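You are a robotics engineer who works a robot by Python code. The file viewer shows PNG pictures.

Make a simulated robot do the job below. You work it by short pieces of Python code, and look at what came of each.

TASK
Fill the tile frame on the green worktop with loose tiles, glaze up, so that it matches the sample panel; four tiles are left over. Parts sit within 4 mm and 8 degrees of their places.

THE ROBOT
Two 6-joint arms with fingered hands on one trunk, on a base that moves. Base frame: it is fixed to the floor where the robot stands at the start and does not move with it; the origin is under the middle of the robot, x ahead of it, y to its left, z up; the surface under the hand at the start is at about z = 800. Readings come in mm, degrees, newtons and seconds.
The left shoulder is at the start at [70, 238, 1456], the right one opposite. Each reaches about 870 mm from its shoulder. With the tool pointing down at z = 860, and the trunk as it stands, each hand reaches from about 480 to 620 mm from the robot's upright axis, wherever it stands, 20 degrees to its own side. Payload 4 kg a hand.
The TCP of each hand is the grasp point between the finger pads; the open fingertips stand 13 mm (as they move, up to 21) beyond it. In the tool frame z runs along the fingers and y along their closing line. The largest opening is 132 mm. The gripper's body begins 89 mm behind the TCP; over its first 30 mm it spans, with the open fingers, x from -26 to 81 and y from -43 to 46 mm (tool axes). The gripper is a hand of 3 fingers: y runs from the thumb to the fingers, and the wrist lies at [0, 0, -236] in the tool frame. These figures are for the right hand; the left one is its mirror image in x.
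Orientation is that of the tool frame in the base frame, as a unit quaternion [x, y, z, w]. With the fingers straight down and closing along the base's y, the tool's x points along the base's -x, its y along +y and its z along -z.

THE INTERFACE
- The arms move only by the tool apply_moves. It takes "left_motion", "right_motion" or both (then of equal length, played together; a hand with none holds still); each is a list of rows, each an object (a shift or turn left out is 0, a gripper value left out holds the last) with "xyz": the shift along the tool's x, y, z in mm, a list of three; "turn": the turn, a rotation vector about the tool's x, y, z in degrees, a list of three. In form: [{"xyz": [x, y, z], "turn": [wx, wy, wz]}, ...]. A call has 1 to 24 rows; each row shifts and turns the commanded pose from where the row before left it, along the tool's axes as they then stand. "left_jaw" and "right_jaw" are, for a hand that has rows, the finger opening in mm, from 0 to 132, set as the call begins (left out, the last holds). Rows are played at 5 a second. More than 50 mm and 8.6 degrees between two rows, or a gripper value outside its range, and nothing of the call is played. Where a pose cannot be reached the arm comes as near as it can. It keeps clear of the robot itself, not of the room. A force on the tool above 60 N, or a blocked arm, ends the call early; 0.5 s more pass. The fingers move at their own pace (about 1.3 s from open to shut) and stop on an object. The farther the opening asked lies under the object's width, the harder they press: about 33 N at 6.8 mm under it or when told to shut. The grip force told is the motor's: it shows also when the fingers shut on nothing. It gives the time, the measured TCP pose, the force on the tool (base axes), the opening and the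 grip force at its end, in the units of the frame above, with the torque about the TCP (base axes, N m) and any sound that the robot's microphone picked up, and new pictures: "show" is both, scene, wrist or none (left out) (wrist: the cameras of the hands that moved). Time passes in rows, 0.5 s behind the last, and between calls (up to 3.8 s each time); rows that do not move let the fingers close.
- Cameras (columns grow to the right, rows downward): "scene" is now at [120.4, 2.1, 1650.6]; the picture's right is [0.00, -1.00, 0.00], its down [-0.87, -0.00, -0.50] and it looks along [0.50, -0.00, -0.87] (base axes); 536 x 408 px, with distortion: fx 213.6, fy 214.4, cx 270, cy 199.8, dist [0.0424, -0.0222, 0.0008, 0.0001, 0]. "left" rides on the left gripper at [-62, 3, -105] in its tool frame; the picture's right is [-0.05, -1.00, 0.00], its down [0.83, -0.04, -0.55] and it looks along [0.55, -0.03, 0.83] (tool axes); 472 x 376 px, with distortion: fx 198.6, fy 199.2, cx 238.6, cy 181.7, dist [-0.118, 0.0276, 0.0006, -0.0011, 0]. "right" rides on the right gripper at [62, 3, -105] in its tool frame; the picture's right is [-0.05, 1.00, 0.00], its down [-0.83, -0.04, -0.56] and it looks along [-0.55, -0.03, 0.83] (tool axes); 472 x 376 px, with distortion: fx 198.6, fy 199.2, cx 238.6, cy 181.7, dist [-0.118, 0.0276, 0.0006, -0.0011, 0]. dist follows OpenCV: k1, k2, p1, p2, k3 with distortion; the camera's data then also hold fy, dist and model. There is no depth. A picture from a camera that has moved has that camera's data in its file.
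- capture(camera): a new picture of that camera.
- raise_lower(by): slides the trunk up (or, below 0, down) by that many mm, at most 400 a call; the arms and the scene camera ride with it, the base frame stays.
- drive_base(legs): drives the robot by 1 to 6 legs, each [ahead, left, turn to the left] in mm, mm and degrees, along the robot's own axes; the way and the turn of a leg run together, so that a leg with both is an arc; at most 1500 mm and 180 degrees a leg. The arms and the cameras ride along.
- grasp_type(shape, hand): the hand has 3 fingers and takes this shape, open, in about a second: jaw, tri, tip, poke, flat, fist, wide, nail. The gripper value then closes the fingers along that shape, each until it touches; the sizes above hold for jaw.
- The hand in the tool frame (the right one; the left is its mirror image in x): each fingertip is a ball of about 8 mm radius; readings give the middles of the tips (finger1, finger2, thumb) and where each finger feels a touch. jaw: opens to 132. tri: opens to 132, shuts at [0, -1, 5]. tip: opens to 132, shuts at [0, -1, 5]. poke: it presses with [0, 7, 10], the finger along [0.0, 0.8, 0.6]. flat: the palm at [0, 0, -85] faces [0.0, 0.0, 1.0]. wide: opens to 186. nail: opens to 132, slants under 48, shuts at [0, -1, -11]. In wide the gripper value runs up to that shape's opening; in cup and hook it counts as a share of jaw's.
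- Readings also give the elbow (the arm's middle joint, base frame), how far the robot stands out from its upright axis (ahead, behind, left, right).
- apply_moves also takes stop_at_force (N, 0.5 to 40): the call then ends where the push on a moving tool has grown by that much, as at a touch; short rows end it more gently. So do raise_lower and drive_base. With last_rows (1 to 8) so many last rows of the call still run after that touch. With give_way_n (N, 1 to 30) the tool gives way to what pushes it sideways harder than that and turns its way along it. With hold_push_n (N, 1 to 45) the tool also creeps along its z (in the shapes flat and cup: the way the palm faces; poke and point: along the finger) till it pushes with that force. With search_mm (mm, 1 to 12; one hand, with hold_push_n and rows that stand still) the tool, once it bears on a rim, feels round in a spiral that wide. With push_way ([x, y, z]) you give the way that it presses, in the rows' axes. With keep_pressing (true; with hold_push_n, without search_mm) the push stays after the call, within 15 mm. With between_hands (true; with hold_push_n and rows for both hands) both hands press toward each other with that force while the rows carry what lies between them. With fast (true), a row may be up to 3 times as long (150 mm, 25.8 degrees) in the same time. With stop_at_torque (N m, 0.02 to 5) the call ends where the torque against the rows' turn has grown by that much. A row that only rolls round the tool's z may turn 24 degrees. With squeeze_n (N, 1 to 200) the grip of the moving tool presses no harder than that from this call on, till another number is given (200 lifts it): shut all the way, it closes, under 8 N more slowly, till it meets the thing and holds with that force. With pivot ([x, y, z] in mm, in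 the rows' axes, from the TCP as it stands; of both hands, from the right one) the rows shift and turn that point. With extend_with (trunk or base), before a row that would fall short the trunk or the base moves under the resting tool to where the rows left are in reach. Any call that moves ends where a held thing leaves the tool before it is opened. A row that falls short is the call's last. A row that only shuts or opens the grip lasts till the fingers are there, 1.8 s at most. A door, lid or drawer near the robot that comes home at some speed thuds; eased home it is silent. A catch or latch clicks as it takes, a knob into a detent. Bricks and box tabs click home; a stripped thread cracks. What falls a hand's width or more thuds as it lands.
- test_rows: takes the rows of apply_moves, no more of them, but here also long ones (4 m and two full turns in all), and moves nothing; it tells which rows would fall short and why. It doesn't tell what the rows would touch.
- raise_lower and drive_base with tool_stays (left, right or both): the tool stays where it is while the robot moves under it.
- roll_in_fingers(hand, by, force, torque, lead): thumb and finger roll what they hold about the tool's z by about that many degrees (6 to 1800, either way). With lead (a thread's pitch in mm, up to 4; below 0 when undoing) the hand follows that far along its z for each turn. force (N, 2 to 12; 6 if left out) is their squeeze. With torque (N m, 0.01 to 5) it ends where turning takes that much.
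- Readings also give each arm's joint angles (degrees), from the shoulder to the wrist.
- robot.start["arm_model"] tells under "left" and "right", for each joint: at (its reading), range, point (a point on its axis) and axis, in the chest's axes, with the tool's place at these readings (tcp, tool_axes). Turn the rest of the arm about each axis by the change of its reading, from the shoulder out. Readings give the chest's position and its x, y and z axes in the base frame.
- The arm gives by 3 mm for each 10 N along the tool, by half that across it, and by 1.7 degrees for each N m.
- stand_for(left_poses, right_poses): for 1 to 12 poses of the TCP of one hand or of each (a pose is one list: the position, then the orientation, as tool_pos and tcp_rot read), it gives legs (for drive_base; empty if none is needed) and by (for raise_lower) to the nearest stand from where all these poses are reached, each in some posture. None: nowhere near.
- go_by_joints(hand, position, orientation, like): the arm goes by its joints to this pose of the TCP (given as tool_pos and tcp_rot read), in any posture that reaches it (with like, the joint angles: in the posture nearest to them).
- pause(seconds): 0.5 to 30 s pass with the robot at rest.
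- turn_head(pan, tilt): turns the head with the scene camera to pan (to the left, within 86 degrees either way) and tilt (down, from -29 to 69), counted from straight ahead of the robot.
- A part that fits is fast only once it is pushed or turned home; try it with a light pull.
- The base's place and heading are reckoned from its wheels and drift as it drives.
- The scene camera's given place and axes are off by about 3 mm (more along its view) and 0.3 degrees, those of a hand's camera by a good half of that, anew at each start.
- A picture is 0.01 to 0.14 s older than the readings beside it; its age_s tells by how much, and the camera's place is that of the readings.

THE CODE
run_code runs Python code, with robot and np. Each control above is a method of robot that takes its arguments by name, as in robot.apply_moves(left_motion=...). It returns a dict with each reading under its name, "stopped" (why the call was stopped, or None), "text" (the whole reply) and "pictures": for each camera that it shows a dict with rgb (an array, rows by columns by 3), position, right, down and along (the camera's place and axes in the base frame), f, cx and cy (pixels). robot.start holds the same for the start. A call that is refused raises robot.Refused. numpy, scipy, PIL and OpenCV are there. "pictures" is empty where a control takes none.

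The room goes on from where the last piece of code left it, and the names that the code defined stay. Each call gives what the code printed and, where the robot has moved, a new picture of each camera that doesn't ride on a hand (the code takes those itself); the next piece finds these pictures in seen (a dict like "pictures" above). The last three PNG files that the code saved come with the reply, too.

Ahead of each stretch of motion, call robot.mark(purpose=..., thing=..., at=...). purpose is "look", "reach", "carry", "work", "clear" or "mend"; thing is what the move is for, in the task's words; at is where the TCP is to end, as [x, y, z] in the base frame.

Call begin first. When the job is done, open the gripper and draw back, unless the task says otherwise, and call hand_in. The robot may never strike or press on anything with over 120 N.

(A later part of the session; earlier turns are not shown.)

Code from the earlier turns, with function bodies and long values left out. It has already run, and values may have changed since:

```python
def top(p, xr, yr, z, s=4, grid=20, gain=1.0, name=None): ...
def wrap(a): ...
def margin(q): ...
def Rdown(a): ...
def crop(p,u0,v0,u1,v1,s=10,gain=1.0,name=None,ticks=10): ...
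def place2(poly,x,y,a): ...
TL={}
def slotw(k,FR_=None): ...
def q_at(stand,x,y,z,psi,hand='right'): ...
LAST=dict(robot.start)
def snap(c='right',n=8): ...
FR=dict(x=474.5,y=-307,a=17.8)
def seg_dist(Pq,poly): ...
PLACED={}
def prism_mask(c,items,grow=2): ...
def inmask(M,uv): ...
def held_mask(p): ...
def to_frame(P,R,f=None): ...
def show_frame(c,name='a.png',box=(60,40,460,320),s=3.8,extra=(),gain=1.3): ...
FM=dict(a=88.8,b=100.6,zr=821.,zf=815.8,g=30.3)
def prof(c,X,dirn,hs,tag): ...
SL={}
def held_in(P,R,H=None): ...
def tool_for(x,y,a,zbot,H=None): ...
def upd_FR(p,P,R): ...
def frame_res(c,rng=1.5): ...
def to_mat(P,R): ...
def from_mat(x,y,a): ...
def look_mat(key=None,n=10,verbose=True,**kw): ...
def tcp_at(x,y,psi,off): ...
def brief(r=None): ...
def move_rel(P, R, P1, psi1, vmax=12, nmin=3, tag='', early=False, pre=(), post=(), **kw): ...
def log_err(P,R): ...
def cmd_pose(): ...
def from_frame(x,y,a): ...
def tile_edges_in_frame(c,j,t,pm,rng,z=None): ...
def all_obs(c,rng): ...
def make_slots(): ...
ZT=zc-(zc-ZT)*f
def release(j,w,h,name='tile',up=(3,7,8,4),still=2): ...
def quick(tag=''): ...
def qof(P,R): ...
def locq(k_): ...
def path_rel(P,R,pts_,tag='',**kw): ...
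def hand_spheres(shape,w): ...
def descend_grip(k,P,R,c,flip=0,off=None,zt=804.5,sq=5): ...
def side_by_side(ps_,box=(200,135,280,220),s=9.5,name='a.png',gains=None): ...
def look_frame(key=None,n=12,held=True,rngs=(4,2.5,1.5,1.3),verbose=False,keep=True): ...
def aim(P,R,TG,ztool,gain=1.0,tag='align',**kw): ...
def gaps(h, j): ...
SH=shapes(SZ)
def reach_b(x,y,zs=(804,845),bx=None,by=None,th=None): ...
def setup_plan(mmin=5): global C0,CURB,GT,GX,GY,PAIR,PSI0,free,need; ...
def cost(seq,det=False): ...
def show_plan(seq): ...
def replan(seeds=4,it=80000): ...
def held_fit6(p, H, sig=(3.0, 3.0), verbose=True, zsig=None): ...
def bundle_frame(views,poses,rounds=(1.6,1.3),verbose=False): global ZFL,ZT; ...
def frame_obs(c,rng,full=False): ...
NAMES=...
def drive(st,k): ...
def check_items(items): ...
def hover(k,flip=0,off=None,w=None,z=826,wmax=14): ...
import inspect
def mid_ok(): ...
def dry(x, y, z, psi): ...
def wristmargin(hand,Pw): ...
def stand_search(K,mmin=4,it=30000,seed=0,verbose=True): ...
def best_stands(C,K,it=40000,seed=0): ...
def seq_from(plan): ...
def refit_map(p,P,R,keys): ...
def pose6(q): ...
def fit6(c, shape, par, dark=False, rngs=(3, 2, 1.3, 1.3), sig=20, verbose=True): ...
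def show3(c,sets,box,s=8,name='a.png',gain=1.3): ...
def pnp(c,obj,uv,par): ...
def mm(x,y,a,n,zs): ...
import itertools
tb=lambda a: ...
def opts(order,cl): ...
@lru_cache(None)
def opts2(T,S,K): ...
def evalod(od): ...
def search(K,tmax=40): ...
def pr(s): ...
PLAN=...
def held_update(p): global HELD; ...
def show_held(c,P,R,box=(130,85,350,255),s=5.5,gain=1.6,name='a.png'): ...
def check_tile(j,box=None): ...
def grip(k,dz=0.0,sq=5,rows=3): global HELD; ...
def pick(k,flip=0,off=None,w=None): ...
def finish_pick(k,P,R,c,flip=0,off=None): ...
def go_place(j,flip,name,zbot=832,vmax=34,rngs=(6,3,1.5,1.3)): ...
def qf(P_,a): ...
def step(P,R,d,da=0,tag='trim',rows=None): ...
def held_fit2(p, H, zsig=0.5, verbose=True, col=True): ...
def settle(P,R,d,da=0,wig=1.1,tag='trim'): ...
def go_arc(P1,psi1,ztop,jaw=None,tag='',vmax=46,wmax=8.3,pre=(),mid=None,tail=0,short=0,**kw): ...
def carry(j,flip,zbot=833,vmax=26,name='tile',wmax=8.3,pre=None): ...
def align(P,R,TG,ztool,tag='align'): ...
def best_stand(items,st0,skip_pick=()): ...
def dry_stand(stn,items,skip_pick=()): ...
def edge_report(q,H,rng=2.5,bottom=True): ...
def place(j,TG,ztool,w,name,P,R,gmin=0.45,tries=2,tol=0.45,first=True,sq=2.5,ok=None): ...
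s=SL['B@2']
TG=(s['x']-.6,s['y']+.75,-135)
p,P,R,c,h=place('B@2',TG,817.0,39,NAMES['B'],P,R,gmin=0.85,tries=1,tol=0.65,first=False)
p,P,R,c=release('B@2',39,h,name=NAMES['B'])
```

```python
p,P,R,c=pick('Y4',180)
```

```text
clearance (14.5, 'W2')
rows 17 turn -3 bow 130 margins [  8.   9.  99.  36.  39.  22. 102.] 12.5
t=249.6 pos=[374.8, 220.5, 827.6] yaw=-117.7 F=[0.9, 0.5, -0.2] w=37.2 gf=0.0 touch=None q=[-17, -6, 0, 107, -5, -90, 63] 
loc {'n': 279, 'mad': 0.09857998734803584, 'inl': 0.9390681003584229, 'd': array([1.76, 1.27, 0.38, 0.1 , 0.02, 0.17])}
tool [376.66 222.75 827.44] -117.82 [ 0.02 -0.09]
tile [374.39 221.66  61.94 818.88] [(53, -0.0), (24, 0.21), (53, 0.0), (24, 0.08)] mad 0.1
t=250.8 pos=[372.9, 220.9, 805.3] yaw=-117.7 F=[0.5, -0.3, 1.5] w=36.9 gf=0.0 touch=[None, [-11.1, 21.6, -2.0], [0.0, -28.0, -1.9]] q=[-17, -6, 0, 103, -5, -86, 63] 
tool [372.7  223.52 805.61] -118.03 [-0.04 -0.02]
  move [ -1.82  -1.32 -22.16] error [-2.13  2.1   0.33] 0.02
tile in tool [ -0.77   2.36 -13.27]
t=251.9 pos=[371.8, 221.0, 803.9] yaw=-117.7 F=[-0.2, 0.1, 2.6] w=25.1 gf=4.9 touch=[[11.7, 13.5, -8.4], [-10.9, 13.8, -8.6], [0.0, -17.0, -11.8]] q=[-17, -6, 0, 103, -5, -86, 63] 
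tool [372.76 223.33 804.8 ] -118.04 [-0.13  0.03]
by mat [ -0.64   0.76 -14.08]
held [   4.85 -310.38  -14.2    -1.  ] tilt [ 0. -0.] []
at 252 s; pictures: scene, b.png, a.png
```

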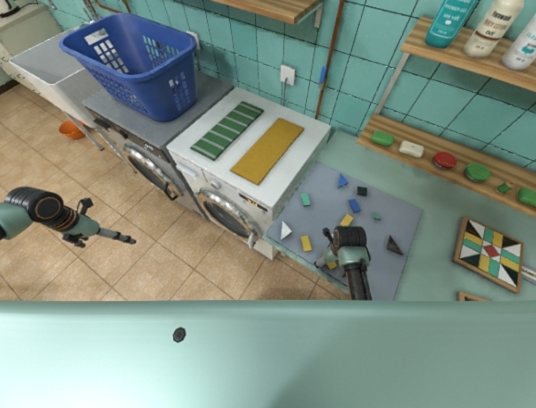

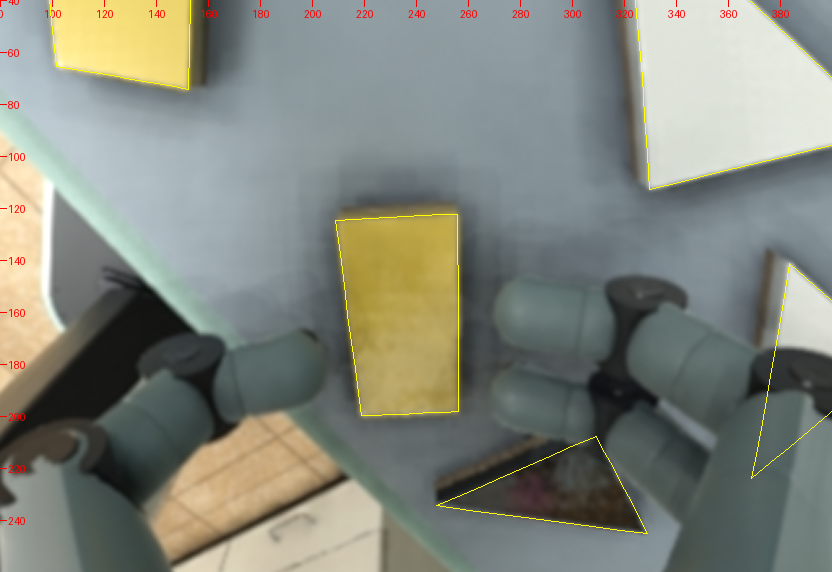

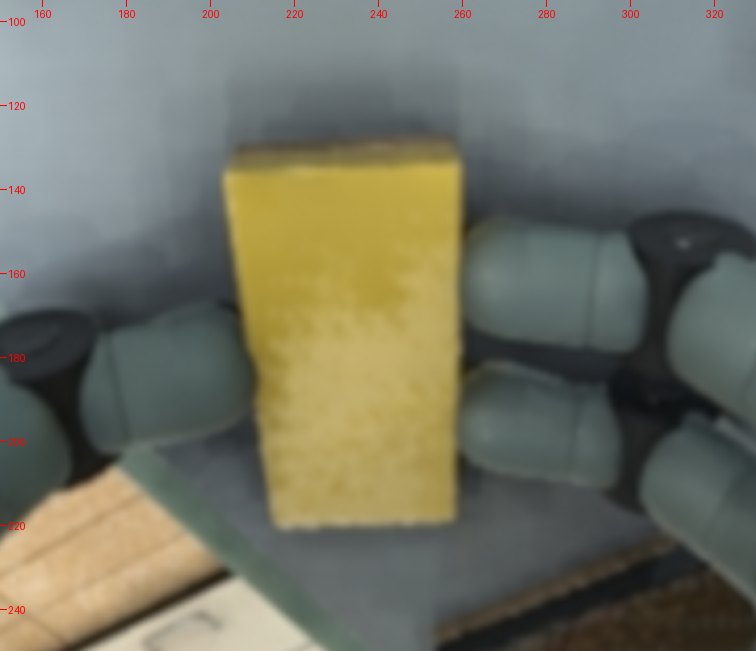

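```python
GRIP_SRC=inspect.getsource(grip).replace("x=v[0]-.67*(-14.2-v[2])*-1,y=v[1]","x=(0.1 if t['s']=='T' else v[0]+.67*(-14.2-v[2])*-1),y={'T':-3.2,'R':-1.3}[t['s']]").replace("a=(par[2]-yaw_of(R)+n/2)%n-n/2","a=0."); exec(GRIP_SRC)
HELD=held_fit2(p,dict(k='Y4',s='R',x=-.7,y=-1.3,z=-14.2,a=0,z0=-14.2),zsig=.7); HELD['z0']=0.5*(HELD['z']-14.2)+0.2
p,P,R,c=go_place('Y@3',0,NAMES['Y'],zbot=831,vmax=40)
for x in (-14.4,-14.7): print(gaps((x,-60.97,-90),'Y@3'))
show_held(c,P,R,s=4.5,gain=1.3)
```

```text
held [ -0.82  -1.77 -13.71  -0.59] tilt [ 0.1 -0.3] [(21, -0.1), (24, 0.0), (37, -0.11), (24, -0.0)]
rows 21 turn 47 bow 50 margins [  7.   9.  99.  35.  51.  25. 109.] 16.4
t=256.6 pos=[481.4, -364.6, 827.8] yaw=-72.2 F=[0.9, 0.7, 0.0] w=23.7 gf=4.9 touch=[[11.6, 13.6, -11.0], [-11.2, 12.7, -10.5], [-0.2, -16.1, -11.3]] q=[-46, 64, 0, 46, 114, -43, -47] 
held [ -0.79  -1.52 -13.4   -0.51] tilt [-0.  -0.4] [(19, -0.1), (24, 0.05), (39, -0.18), (24, 0.02)]
tool [-13.49 -60.04 827.45] -90.54 [-0.13  0.07] tile [-14.99 -60.84 -91.05 840.86] n=136 inl=0.90 d=[0.2  0.21 0.05]
{'-x': 0.0, '-y': 0.64, '+y': 0.36, 'G@3': 1.02}
{'-x': 1.12, '-y': 0.75, '+y': 0.75, 'G@3': 0.95}
{'-x': 0.82, '-y': 0.75, '+y': 0.75, 'G@3': 1.25}
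at 257 s; pictures: scene, a.png
```

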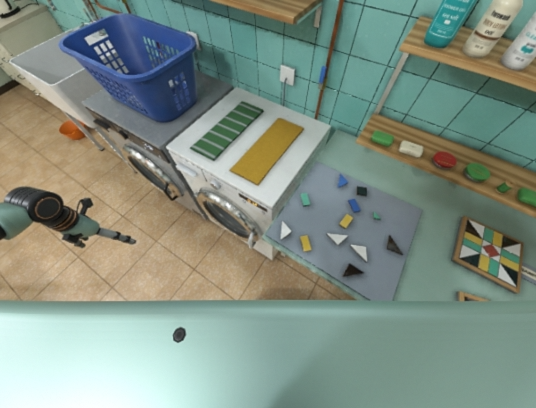

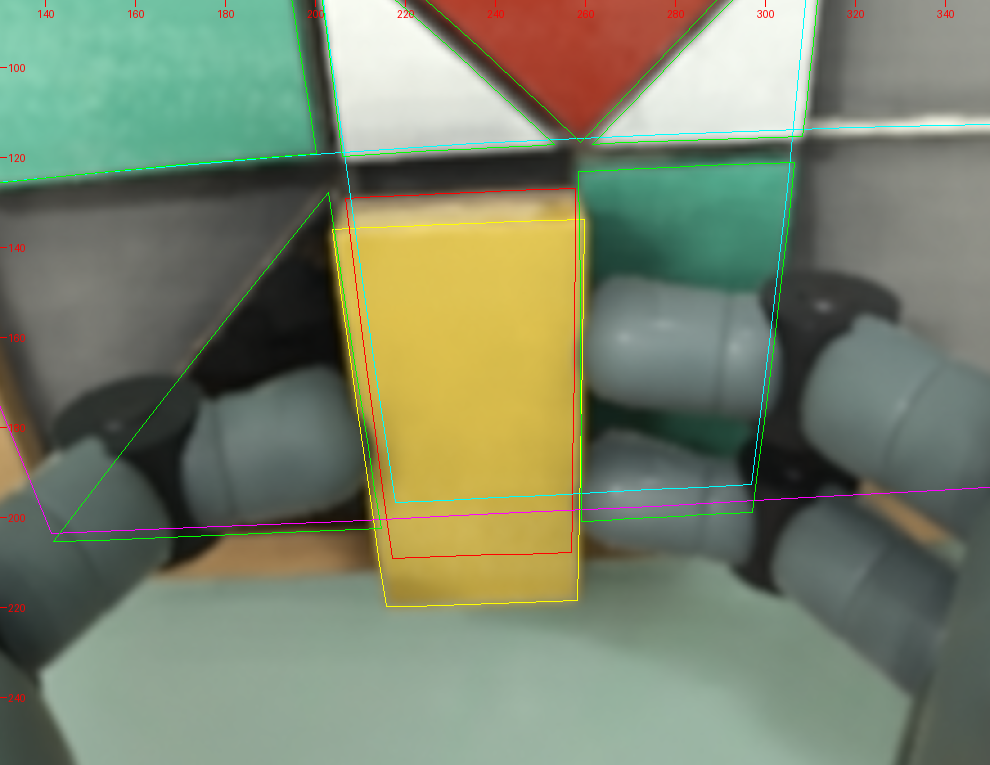

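```python
TG=(-14.45,-61.0,-89.93)
p,P,R,c,h=place('Y@3',TG,820.9,35,NAMES['Y'],P,R,gmin=0.42,tries=3,tol=0.6)
```

```text
t=257.5 pos=[483.2, -363.7, 822.6] yaw=-71.3 F=[0.3, -0.2, -1.1] w=23.5 gf=2.6 touch=[[12.8, 12.7, -11.2], [-10.6, 12.0, -10.5], [-0.4, -16.3, -12.0]] q=[-42, 62, 0, 43, 111, -45, -48] 
held [ -0.79  -2.15 -13.1   -0.64] tilt [ 0.2 -0. ] [(21, -0.22), (24, 0.0), (38, -0.19), (24, 0.0)]
tool [-12.87 -59.85 820.75] -89.46 [-0.22  0.09] tile [-14.96 -60.69 -90.1  833.86] n=137 inl=0.93 d=[-0.85  0.13 -0.95]
  move [ 0.56 -0.15 -6.55] error [ 0.07  0.34 -0.15] -0.04
  off target [-0.51  0.31 -0.17]
{'-x': 0.51, '-y': 1.01, '+y': 0.44, 'G@3': 1.46}
t=259.9 pos=[483.5, -363.5, 842.6] yaw=-71.3 F=[0.0, 1.1, 0.2] w=33.6 gf=0.1 touch=None q=[-53, 68, 0, 50, 121, -41, -47] 
tool [-12.09 -59.67 842.37] -89.45 [-0.15 -0.05] tile  n=142 inl=0.97 d=[ 0.05  0.81 -0.27]
tile [-14.85 -60.38 -89.5  822.58] [(53, -0.17), (24, -0.09), (53, -0.29), (24, -0.09)] mad 0.18
[-14.88 -60.95 821.19 -89.56  -0.97   0.14] [(53, -0.01), (24, -0.0), (53, -0.01), (24, 0.01)]
top [[-0.7, -89.6, 821.6], [-1.1, -32.1, 820.7], [-29.1, -32.3, 820.7], [-28.7, -89.8, 821.7]]
bot [[-0.7, -89.8, 810.9], [-1.1, -32.3, 810.0], [-29.1, -32.5, 810.0], [-28.7, -90.0, 811.0]]
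off slot [-0.18  0.6   0.5 ] shift in tool [0.31 0.11 0.6 ] {'-x': 0.42, '-y': 1.23, '+y': 0.03, 'G@3': 1.29}
at 260 s; pictures: scene, b.png, a.png
```

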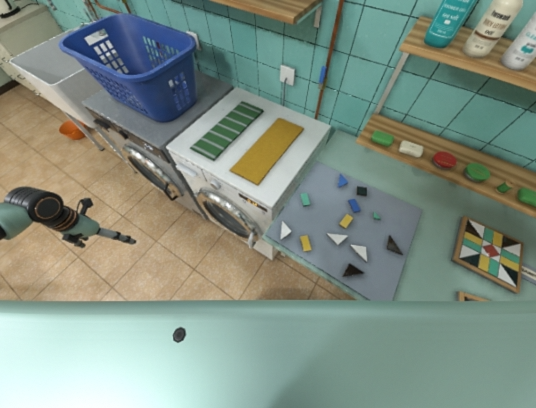

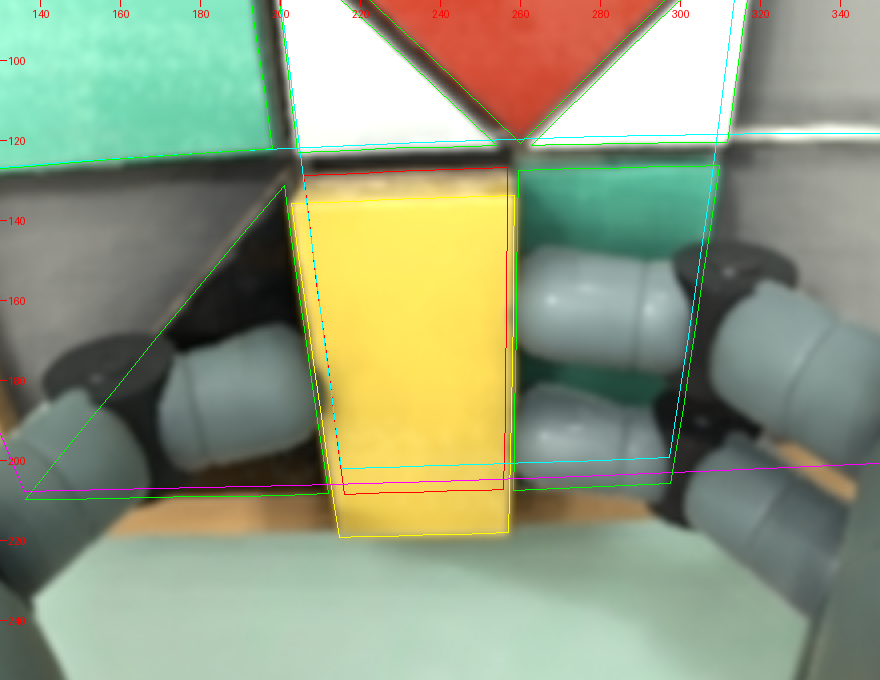

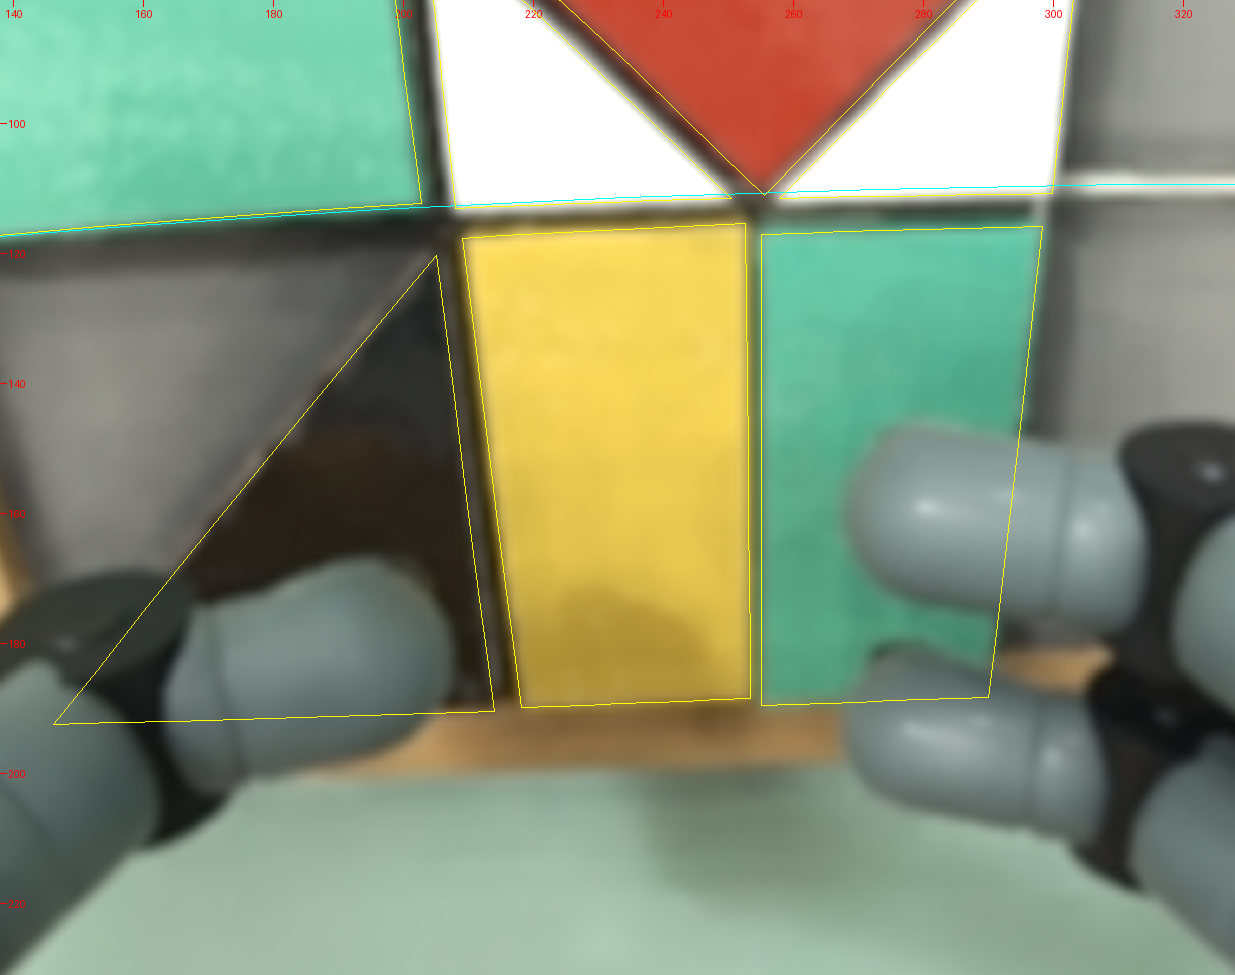

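```python
def clear_frame(j,flip,ztool,w,off):
    s=SL[j]; psi=s['a']+flip; x,y=tcp_at(s['x'],s['y'],psi,off); Hs=hand_spheres('nail',w); XY=np.array([x,y])+Hs[:,:2]@Rdown(psi)[:2,:2].T; Z=Hs[:,2]+ztool+3; out={}
    for k,t in PLACED.items():
        d=np.hypot(seg_dist(XY,place2(SH[t['s']],t['x'],t['y'],t['a'])),np.maximum(Z-ZT,0))-Hs[:,3]
        if d.min()<4: out[k]=round(float(d.min()),1)
    d=np.hypot(np.maximum(FM['a']-abs(XY).max(1),0),np.maximum(Z-FM['zr'],0))-Hs[:,3]; out['rim']=round(float(d.min()),1); return out
for z in (812.8,814):
    for w in (24,32,35): print(z,w,clear_frame('G@0',180,z,w,(0,-1.5)))
p,P,R,c=pick('G3',180)
```

```text
812.8 24 {'B@0': 2.1, 'rim': 10.2}
812.8 32 {'B@0': 1.4, 'rim': 10.2}
812.8 35 {'B@0': 1.2, 'rim': 10.2}
814 24 {'B@0': 3.2, 'rim': 10.5}
814 32 {'B@0': 2.6, 'rim': 10.5}
814 35 {'B@0': 2.2, 'rim': 10.5}
clearance (97.9, 'W4')
rows 20 turn -62 bow 75 margins [11.  5. 99. 38. 44. 25. 85.] 15.2
t=264.5 pos=[535.9, 423.6, 825.1] yaw=-133.3 F=[-0.3, -0.2, 0.1] w=34.9 gf=0.2 touch=None q=[35, -9, 0, 42, -8, -77, 87] 
loc {'n': 188, 'mad': 0.10011314010523165, 'inl': 0.9148936170212766, 'd': array([-0.37, -0.03,  0.57, -0.05, -0.02,  0.01])}
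tool [537.69 426.73 824.92] -133.56 [-0.04 -0.34]
tile [536.58 426.49  46.28 818.88] [(53, -0.0), (23, -0.2), (53, 0.0), (24, -0.11)] mad 0.1
t=265.6 pos=[533.5, 425.9, 805.9] yaw=-133.3 F=[-0.9, -0.6, 1.6] w=35.3 gf=0.1 touch=[[12.8, 21.2, -2.8], [-9.8, 20.6, -2.7], None] q=[37, -9, 0, 34, -8, -72, 88] 
tool [536.39 427.41 805.2 ] -133.61 [ 0.15 -0.28]
  move [ -0.75  -0.58 -21.23] error [-0.55  1.26  1.51] 0.11
tile in tool [ -0.54   0.84 -13.67]
t=266.7 pos=[535.1, 426.9, 804.7] yaw=-133.2 F=[0.3, -0.1, 2.2] w=26.2 gf=5.1 touch=[[12.1, 15.3, -7.9], [-11.1, 15.3, -7.7], [-0.1, -17.0, -11.6]] q=[38, -9, 0, 33, -8, -71, 88] 
tool [537.49 428.77 804.52] -133.93 [-0.02 -0.31]
by mat [ -0.76  -0.88 -14.36]
held [ -0.93  -0.88 -13.98  -0.63] tilt [-0.1 -0.2] [(21, -0.0), (24, 0.0), (39, 0.0), (24, -0.0)]
at 267 s; pictures: scene, b.png, a.png
```

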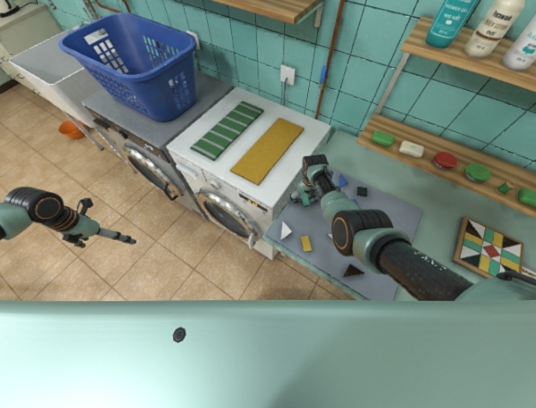

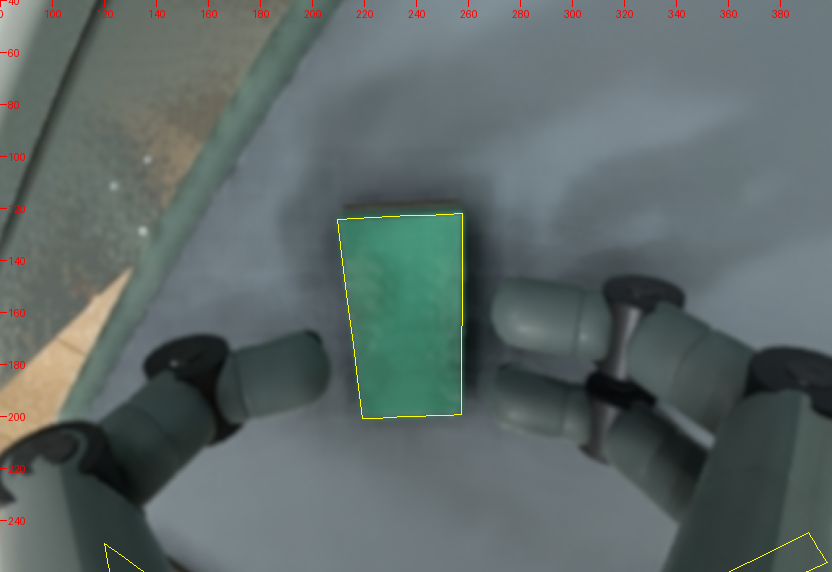

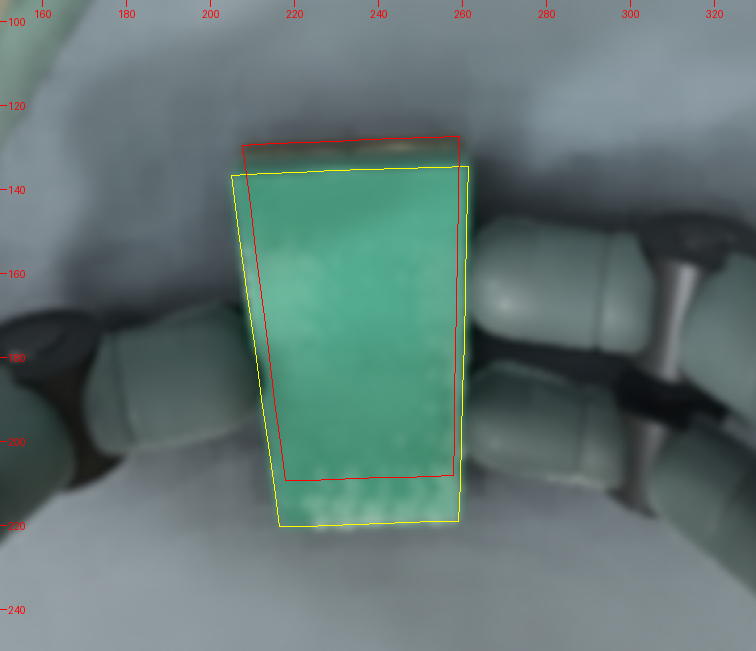

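```python
p,P,R,c=go_place('G@0',180,NAMES['G'],zbot=830,vmax=40)
s=SL['G@0']; TG=(s['x'],s['y']-.1,180)
p,P,R,c,h=align(P,R,(TG[0],TG[1],TG[2]+.6),818.3,squeeze_n=2.5); print(gaps(h,'G@0'))
p,P,R,c,h=align(P,R,(h[0]+.7*(TG[0]-h[0]),h[1]+.7*(TG[1]-h[1]),180),813.3); g=gaps(h,'G@0'); print(g)
if g['+y']>0.45 and g['+y']<1.3 and g['-x']>0.35 and g['+x']>0: p,P,R,c=release('G@0',34,h,name=NAMES['G'])
else: show_held(c,P,R,s=4.5,gain=1.3)
```

```text
rows 24 turn -28 bow 0 margins [23.  5. 99. 37. 69. 25. 75.] 10.3
t=271.8 pos=[528.5, -271.7, 825.4] yaw=-159.7 F=[-0.5, -0.6, -0.3] w=23.9 gf=5.5 touch=[[12.2, 12.7, -10.9], [-11.1, 13.2, -11.3], [0.6, -16.0, -12.4]] q=[-42, 67, 0, 61, 96, -43, 65] 
held [ -1.04  -1.21 -13.06  -0.54] tilt [-0.1  0.2] [(17, -0.2), (24, -0.0), (37, -0.21), (24, -0.02)]
tool [ 60.85  13.26 825.7 ] -177.97 [0.01 0.16] tile [  59.76   14.39 -178.5   838.76] n=233 inl=0.97 d=[ 1.44 -1.17 -0.17]
{'-x': -0.81, '+x': 1.6, '+y': 0.38}
t=272.7 pos=[531.7, -272.0, 818.2] yaw=-160.7 F=[0.6, 0.9, -0.7] w=23.4 gf=2.8 touch=[[11.9, 13.9, -11.5], [-11.2, 12.9, -10.6], [0.0, -15.0, -11.5]] q=[-39, 64, 0, 58, 93, -45, 65] 
held [ -0.87  -1.21 -13.    -0.73] tilt [-0.1  0.3] [(18, -0.19), (24, 0.0), (42, -0.2), (24, 0.0)]
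tool [ 62.89  12.84 818.62] -178.79 [-0.09  0.15] tile [  62.01   14.   -179.51  831.62] n=223 inl=0.94 d=[-0.24  0.54  0.76]
  move [ 1.19  0.13 -7.4 ] error [ 0.85 -0.55  0.32] 0.08
  off target [ 1.03 -0.58 -0.11]
{'-x': 1.67, '+x': -0.4, '+y': 1.28}
t=273.5 pos=[532.0, -270.4, 813.7] yaw=-161.2 F=[-1.6, 0.8, 0.6] w=23.4 gf=2.6 touch=[[12.2, 12.1, -9.8], [-11.2, 13.5, -10.3], [0.6, -16.5, -12.0]] q=[-36, 63, 0, 57, 92, -46, 65] 
held [ -1.11  -1.29 -13.19  -0.66] tilt [-0.   0.1] [(20, -0.1), (24, -0.05), (41, -0.2), (23, -0.1)]
tool [ 62.71  13.12 813.5 ] -179.37 [-0.16  0.2 ] tile [  61.63   14.35 -180.03  826.69] n=216 inl=0.94 d=[-0.42 -0.18  0.36]
  move [-0.71  0.36 -5.32] error [ 0.54 -0.08  0.2 ] -0.09
  off target [ 0.34 -0.05 -0.03]
{'-x': 1.4, '+x': 0.09, '+y': 1.16}
t=276.0 pos=[530.0, -271.1, 835.6] yaw=-161.2 F=[0.1, -0.2, 0.1] w=33.9 gf=0.1 touch=None q=[-46, 70, 0, 63, 100, -42, 67] 
tool [ 61.88  13.27 835.32] -179.42 [-0.19  0.19] tile  n=281 inl=0.89 d=[ 0.62 -0.17 -0.62]
tile [  61.47   14.42 -179.85  822.58] [(53, 0.0), (24, -0.1), (53, 0.1), (24, -0.1)] mad 0.1
[  61.59   14.42  822.85 -179.86    0.24   -0.49] [(53, -0.01), (24, -0.0), (53, 0.0), (24, 0.0)]
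top [[32.9, 0.4, 822.6], [90.4, 0.5, 823.0], [90.3, 28.5, 823.2], [32.8, 28.4, 822.7]]
bot [[33.0, 0.4, 811.9], [90.5, 0.5, 812.3], [90.4, 28.5, 812.5], [32.9, 28.4, 812.0]]
off slot [ 0.5  -0.25  0.15] shift in tool [-0.15 -0.07  0.17] {'-x': 1.21, '+x': 0.22, '+y': 1.03}
at 276 s; pictures: scene, a.png
```

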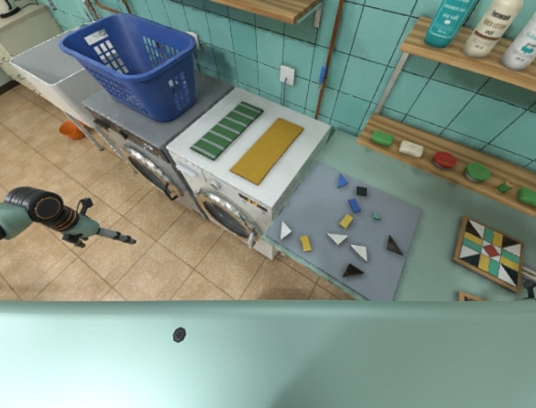

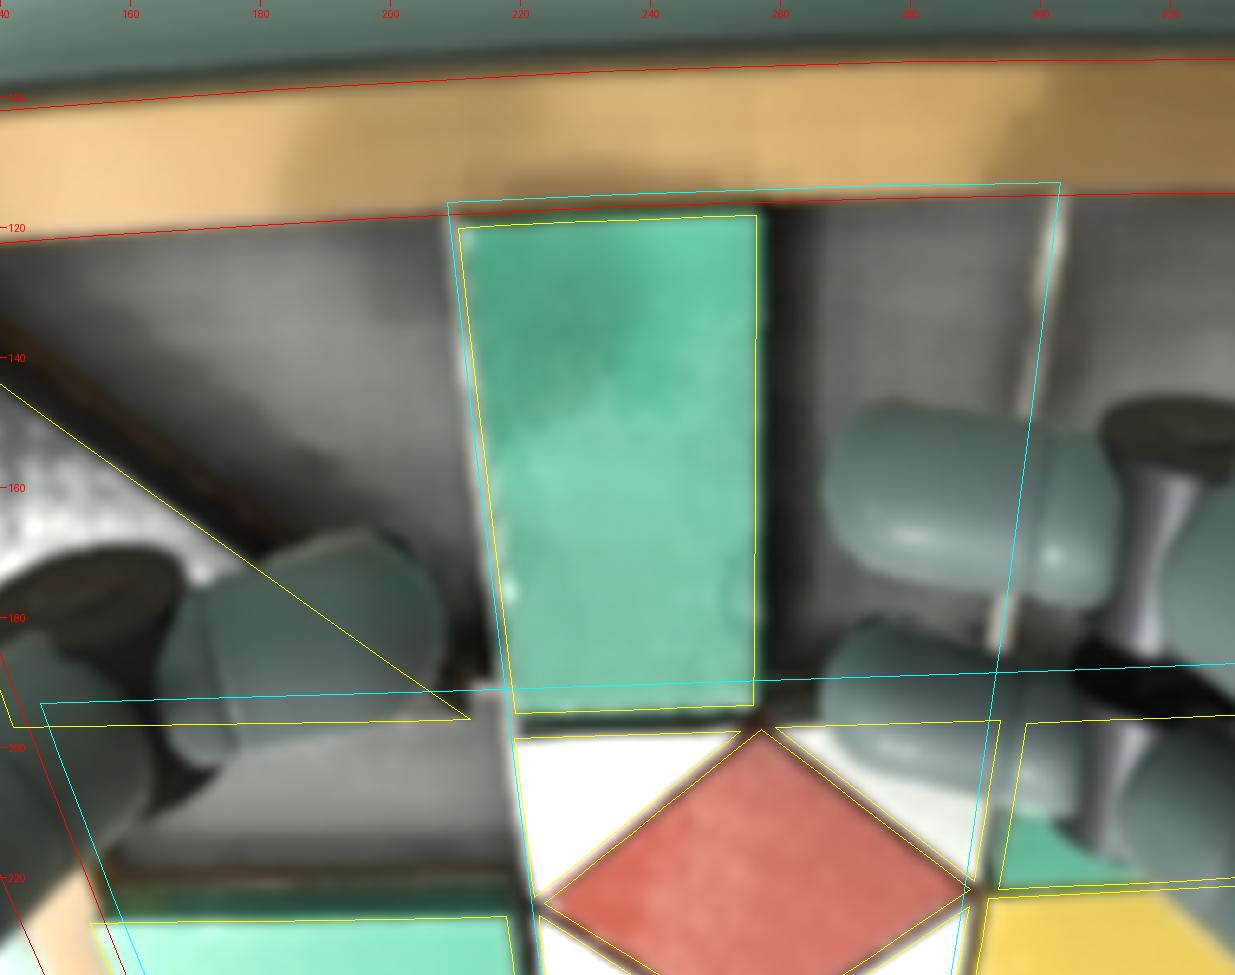

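```python
def q7s(stn,x,y,a,n,z):
    out=[]
    for i in range(n):
        q=q_at((*stn,-50),x,y,z,a+360/n*i)
        if q is not None and margin(q).min()>3: out.append((360//n*i,q[6],a+360/n*i))
    return out
def best_order(stn,tiles,slots,q70):
    res=[]
    for od in itertools.permutations(tiles):
        for sl in itertools.permutations(slots):
            if any(k[0]!=j[0] for k,j in zip(od,sl)): continue
            if 'B@3' in sl and 'Y@0' in sl and sl.index('B@3')>min(sl.index('Y@0'),sl.index('W@3')): continue
            ch=[]
            for k,j in zip(od,sl):
                n=2 if TL[k]['s']=='R' else 1; ch+=[QC.setdefault((stn,k),None) or QC.__setitem__((stn,k),q7s(stn,*from_mat(TL[k]['x'],TL[k]['y'],TL[k]['a']),n,805)) or QC[stn,k], QC.setdefault((stn,j),None) or QC.__setitem__((stn,j),q7s(stn,*slotw(j)[:3],n,821)) or QC[stn,j]]
            for cb in itertools.product(*ch):
                q=[q70]+[c_[1] for c_ in cb]; d=abs(np.diff(q)); res.append((d.sum()+d[1::2].sum()*.3,[(k,j,cb[2*i][0],cb[2*i+1][0]) for i,(k,j) in enumerate(zip(od,sl))],np.round(q).astype(int).tolist()))
    res.sort(key=lambda r:r[0]); return res
QC={}; A=best_order(PLAN[3][0],['W3','B2','Y2'],['W@2','B@1','Y@1'],67); tot=[]
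for a_ in A[:12]:
    b_=best_order(PLAN[4][0],['W2','W4','B4','Y3'],['W@0','W@3','B@3','Y@0'],a_[2][-1])[0]; tot.append((a_[0]+b_[0],a_,b_))
tot.sort(key=lambda t:t[0])
for t_ in tot[:3]: print(round(t_[0]),t_[1][1:],t_[2][1:])
```

```text
1430 ([('W3', 'W@2', 0, 0), ('B2', 'B@1', 0, 0), ('Y2', 'Y@1', 180, 180)], [67, 42, -160, -127, 139, 124, -3]) ([('B4', 'B@3', 0, 0), ('Y3', 'Y@0', 0, 0), ('W2', 'W@0', 0, 0), ('W4', 'W@3', 0, 0)], [-3, 7, -75, -84, -107, -163, 47, 120, 100])
1512 ([('W3', 'W@2', 0, 0), ('B2', 'B@1', 0, 0), ('Y2', 'Y@1', 0, 180)], [67, 42, -160, -127, 139, -56, -3]) ([('B4', 'B@3', 0, 0), ('Y3', 'Y@0', 0, 0), ('W2', 'W@0', 0, 0), ('W4', 'W@3', 0, 0)], [-3, 7, -75, -84, -107, -163, 47, 120, 100])
1575 ([('Y2', 'Y@1', 0, 180), ('W3', 'W@2', 0, 0), ('B2', 'B@1', 0, 0)], [67, -56, -3, 42, -160, -127, 139]) ([('W4', 'W@0', 0, 0), ('B4', 'B@3', 0, 0), ('Y3', 'Y@0', 0, 0), ('W2', 'W@3', 0, 0)], [139, 120, 47, 7, -75, -84, -107, -163, 100])
at 276 s; pictures: none, as the robot has not moved
```

```python
PLAN[3]=(PLAN[3][0],tot[0][1][1]); PLAN[4]=(PLAN[4][0],tot[0][2][1])
r=drive(PLAN[3][0],'W3'); assert not r['stopped'],r['stopped']
check_items([(k,j,f1,f2,0,0) for k,j,f1,f2 in PLAN[3][1]])
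p,P,R,c=pick('W3',0)
```

```text
t=277.7 pos=[404.5, -413.9, 836.0] yaw=-172.1 F=[0.1, -0.7, 1.5] w=33.9 gf=0.1 touch=None q=[-46, 70, 0, 63, 100, -42, 67] 
[-42.5, 145.1, 25.8]
W3 W@2 [(1, np.float64(12.4)), (1, np.float64(12.3)), (6, np.float64(11.8)), (6, np.float64(15.7))]
B2 B@1 [(1, np.float64(26.0)), (1, np.float64(26.9)), (0, np.float64(24.3)), (0, np.float64(13.9))]
Y2 Y@1 [(1, np.float64(7.7)), (1, np.float64(7.2)), (0, np.float64(47.3)), (0, np.float64(42.7))]
clearance (13.9, 'B4')
rows 15 turn 66 bow 0 margins [17. 13. 99. 46. 66. 22. 84.] 10.5
t=281.7 pos=[470.6, 140.4, 825.7] yaw=-105.8 F=[-0.4, -0.5, 0.7] w=37.2 gf=0.0 touch=None q=[7, -1, 0, 83, -1, -90, 42] 
loc {'n': 121, 'mad': 0.09357088357947436, 'inl': 0.9586776859504132, 'd': array([ 1.48,  0.19,  0.68, -0.07,  0.16,  0.54])}
tool [472.55 144.86 825.39] -105.99 [-0.28 -0.3 ]
tile [ 470.32  145.85 -106.56  818.88] [(47, 0.0), (75, 0.0), (50, -0.0)] mad 0.1
t=282.9 pos=[474.6, 142.1, 805.5] yaw=-106.4 F=[-0.1, -0.1, 1.4] w=37.3 gf=0.1 touch=None q=[8, -1, 0, 78, -1, -87, 43] 
tool [474.04 145.23 805.95] -106.46 [-0.22 -0.49]
  move [  0.65   0.13 -21.  ] error [0.84 0.24 1.55] 0.1
tile in tool [ -0.61  -3.76 -12.93]
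t=283.9 pos=[474.3, 140.5, 804.3] yaw=-106.4 F=[1.0, 0.2, 1.4] w=29.3 gf=5.0 touch=[[10.0, 17.1, -6.4], [-6.6, 17.1, -8.7], [0.2, -16.9, -11.5]] q=[8, -1, 0, 78, -1, -86, 43] 
tool [474.01 144.76 804.92] -106.95 [-0.12 -0.35]
by mat [ -0.53  -3.26 -13.96]
held [ -0.4   -3.28 -14.09   0.46] tilt [0.1 0.1] [(38, -0.01), (60, -0.01), (39, -0.01)]
at 284 s; pictures: scene, b.png, a.png
```

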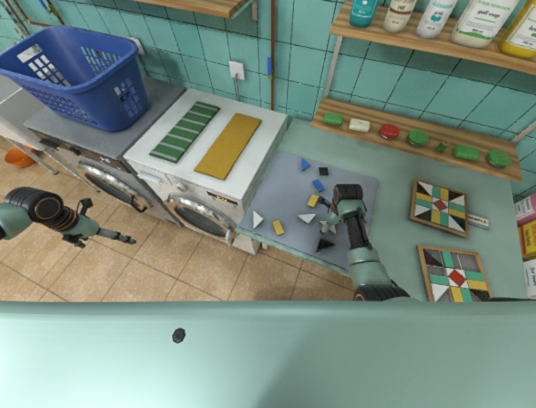

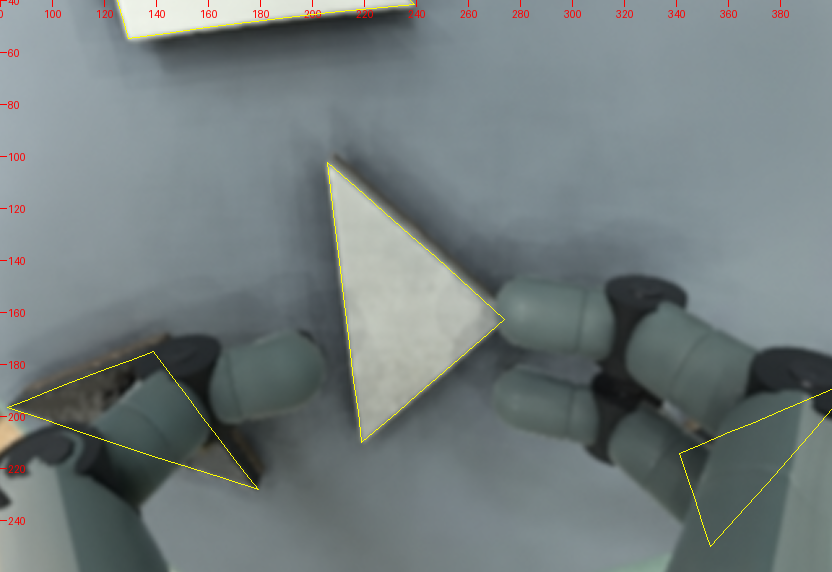

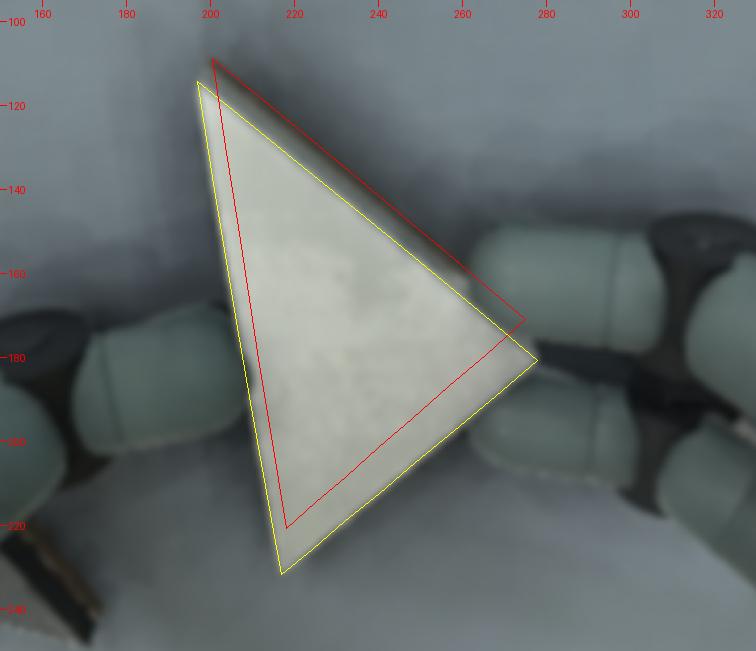

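```python
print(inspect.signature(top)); q=snap('scene',n=30)
I=crop(q,395,165,505,305,s=9,ticks=50,gain=1.2); I.save('a.png')
```

```text
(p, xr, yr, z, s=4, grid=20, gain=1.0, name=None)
at 284 s; pictures: a.png
```

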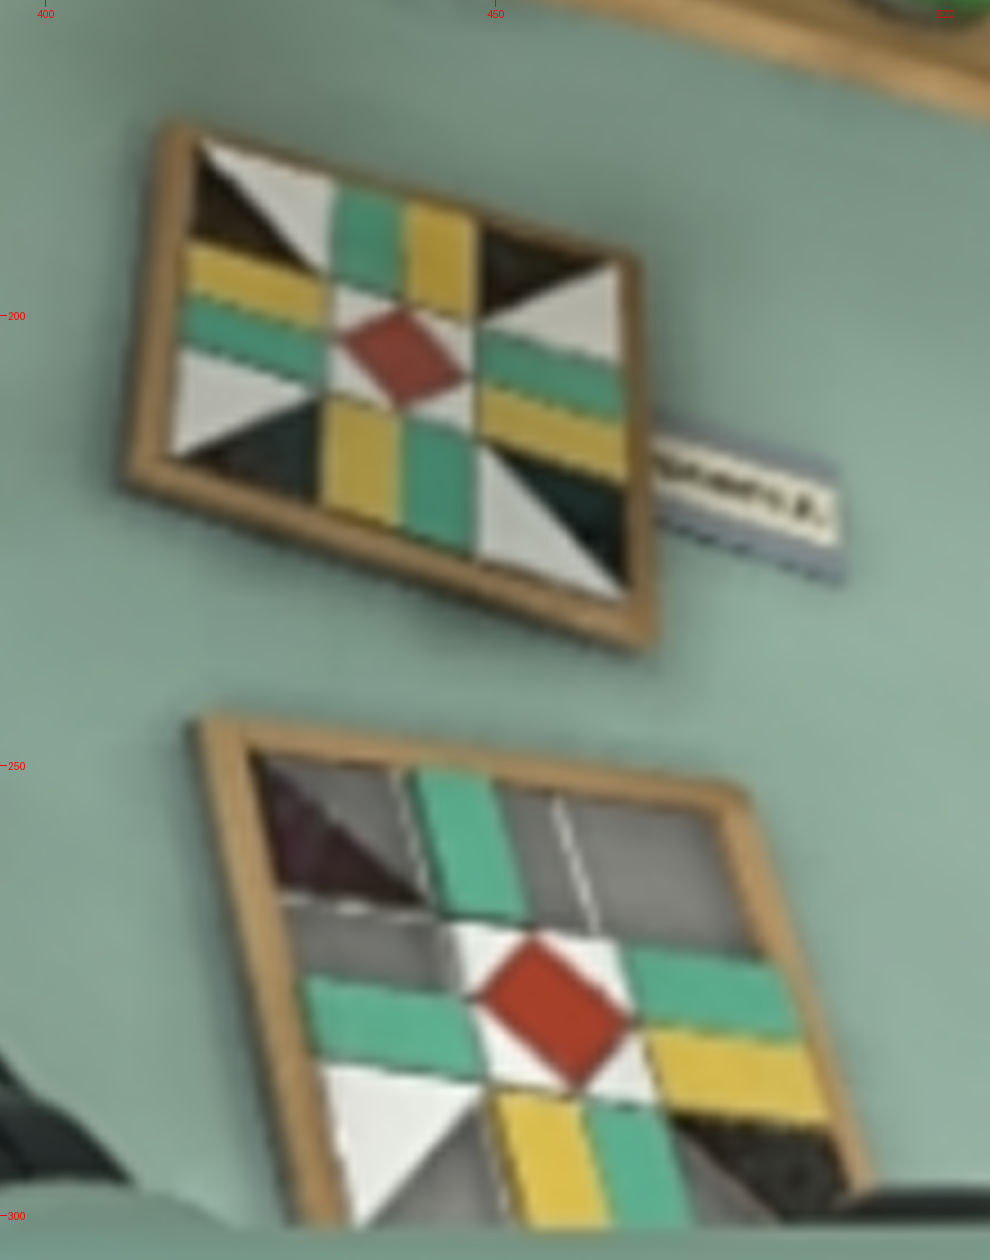

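```python
p,P,R,c=go_place('W@2',0,NAMES['W'],zbot=831,vmax=42,rngs=(12,9,6,3,1.5,1.3)); print(FR)
s=SL['W@2']; TG=(s['x']+.53,s['y']-.53,44.9); print(gaps(TG,'W@2'))
show_held(c,P,R,box=(60,0,420,280),s=3.3,gain=1.2)
```

```text
rows 20 turn 169 bow 0 margins [27. 13. 99. 49. 78. 24. 18.] 19.5
t=289.1 pos=[420.9, -372.7, 829.6] yaw=61.2 F=[0.5, -0.5, -0.5] w=27.8 gf=4.5 touch=[[6.6, 15.8, -8.0], [-7.7, 16.0, -9.0], [1.1, -17.3, -12.0]] q=[-42, 68, 0, 68, 89, -44, -155] 
held [ -0.23  -3.17 -13.6    0.38] tilt [-0.2  0.1] [(38, -0.05), (59, -0.1), (33, 0.0)]
tool [-73.   -48.79 828.53] 43.4 [-0.26  0.07] tile [-70.6  -50.95  43.78 842.12] n=289 inl=0.96 d=[ 0.49 -0.04 -0.92]
{'-x': 0.3, '+x': 1.17, '-y': 2.37, '+y': 0.31, 'B@2': 0.83}
{'x': np.float64(474.61963102839036), 'y': np.float64(-303.46040948684004), 'a': np.float64(17.90694058627659)}
{'-x': 1.21, '+x': 1.35, '-y': 1.41, '+y': 1.25, 'B@2': 0.93}
at 289 s; pictures: scene, a.png
```

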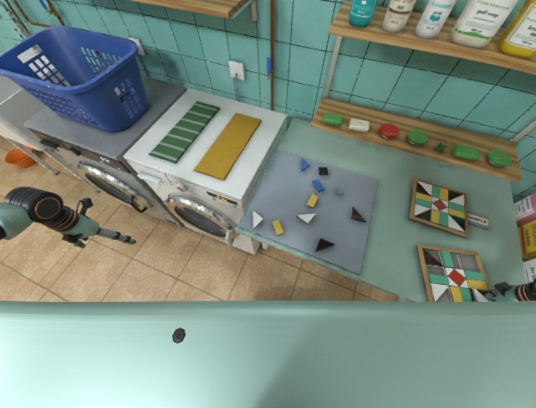

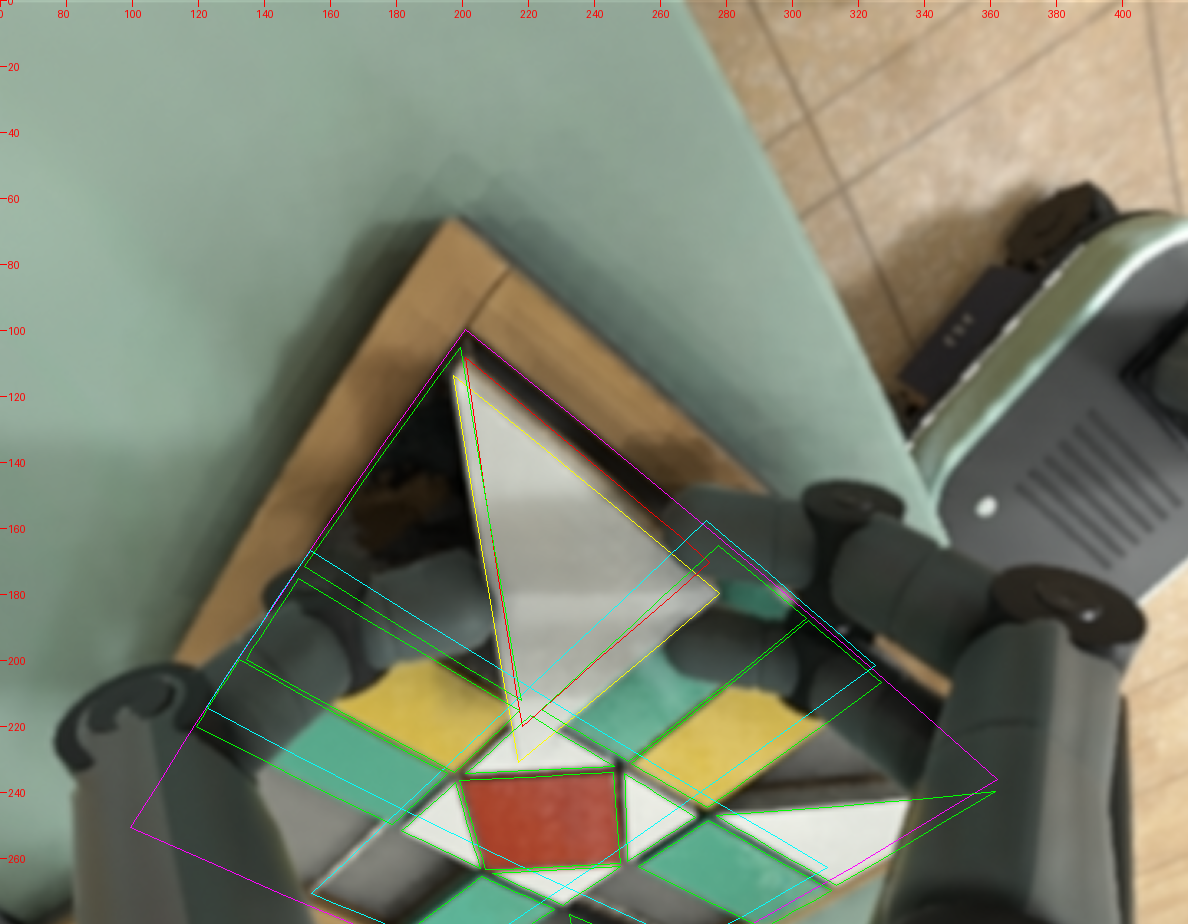

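```python
TG=(s['x']+.6,s['y']-.6,44.9)
p,P,R,c,h=place('W@2',TG,820.8,39,NAMES['W'],P,R,gmin=0.45,tries=3,tol=0.55,ok=lambda g:min(g['-x'],g['+y'])>=1.0)
```

```text
t=290.0 pos=[422.2, -373.1, 820.5] yaw=62.5 F=[-0.2, -0.1, 1.1] w=27.3 gf=2.7 touch=[[6.8, 15.8, -10.1], [-6.8, 16.3, -8.8], [-0.1, -19.2, -9.0]] q=[-38, 65, 0, 66, 86, -45, -158] 
held [ -0.03  -3.22 -13.56   0.2 ] tilt [-0.1  0.1] [(37, 0.01), (61, -0.0), (37, -0.09)]
tool [-72.23 -49.12 820.23] 44.63 [0.06 0.24] tile [-69.97 -51.44  44.82 833.79] n=293 inl=0.93 d=[-0.37  0.29 -0.12]
  move [ 0.27 -0.71 -7.73] error [ 0.5   0.38 -0.57] 0.11
  off target [ 0.38  0.16 -0.08]
{'-x': 1.61, '+x': 0.87, '-y': 1.53, '+y': 1.13, 'B@2': 0.73}
t=292.5 pos=[422.1, -373.1, 842.4] yaw=62.5 F=[-1.0, -0.6, -0.5] w=38.8 gf=0.1 touch=None q=[-48, 72, 0, 71, 95, -40, -156] 
tool [-72.13 -49.47 841.86] 44.56 [0.12 0.1 ] tile  n=334 inl=0.97 d=[ 0.27 -0.49 -0.35]
tile [-70.5  -50.94  44.88 822.58] [(52, -0.0), (75, -0.0), (52, -0.0)] mad 0.1
[-70.47 -50.93 822.45  44.91   0.21   0.21] [(52, -0.0), (75, -0.0), (52, -0.0)]
top [[-89.2, -32.1, 822.6], [-89.3, -88.5, 822.4], [-32.9, -32.2, 822.4]]
bot [[-89.3, -32.1, 811.9], [-89.4, -88.4, 811.7], [-32.9, -32.2, 811.7]]
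off slot [ 0.44  0.06 -0.12] shift in tool [0.03 0.73 0.06] {'-x': 1.12, '+x': 1.43, '-y': 2.01, '+y': 0.65, 'B@2': 1.42}
at 293 s; pictures: scene, b.png, a.png
```

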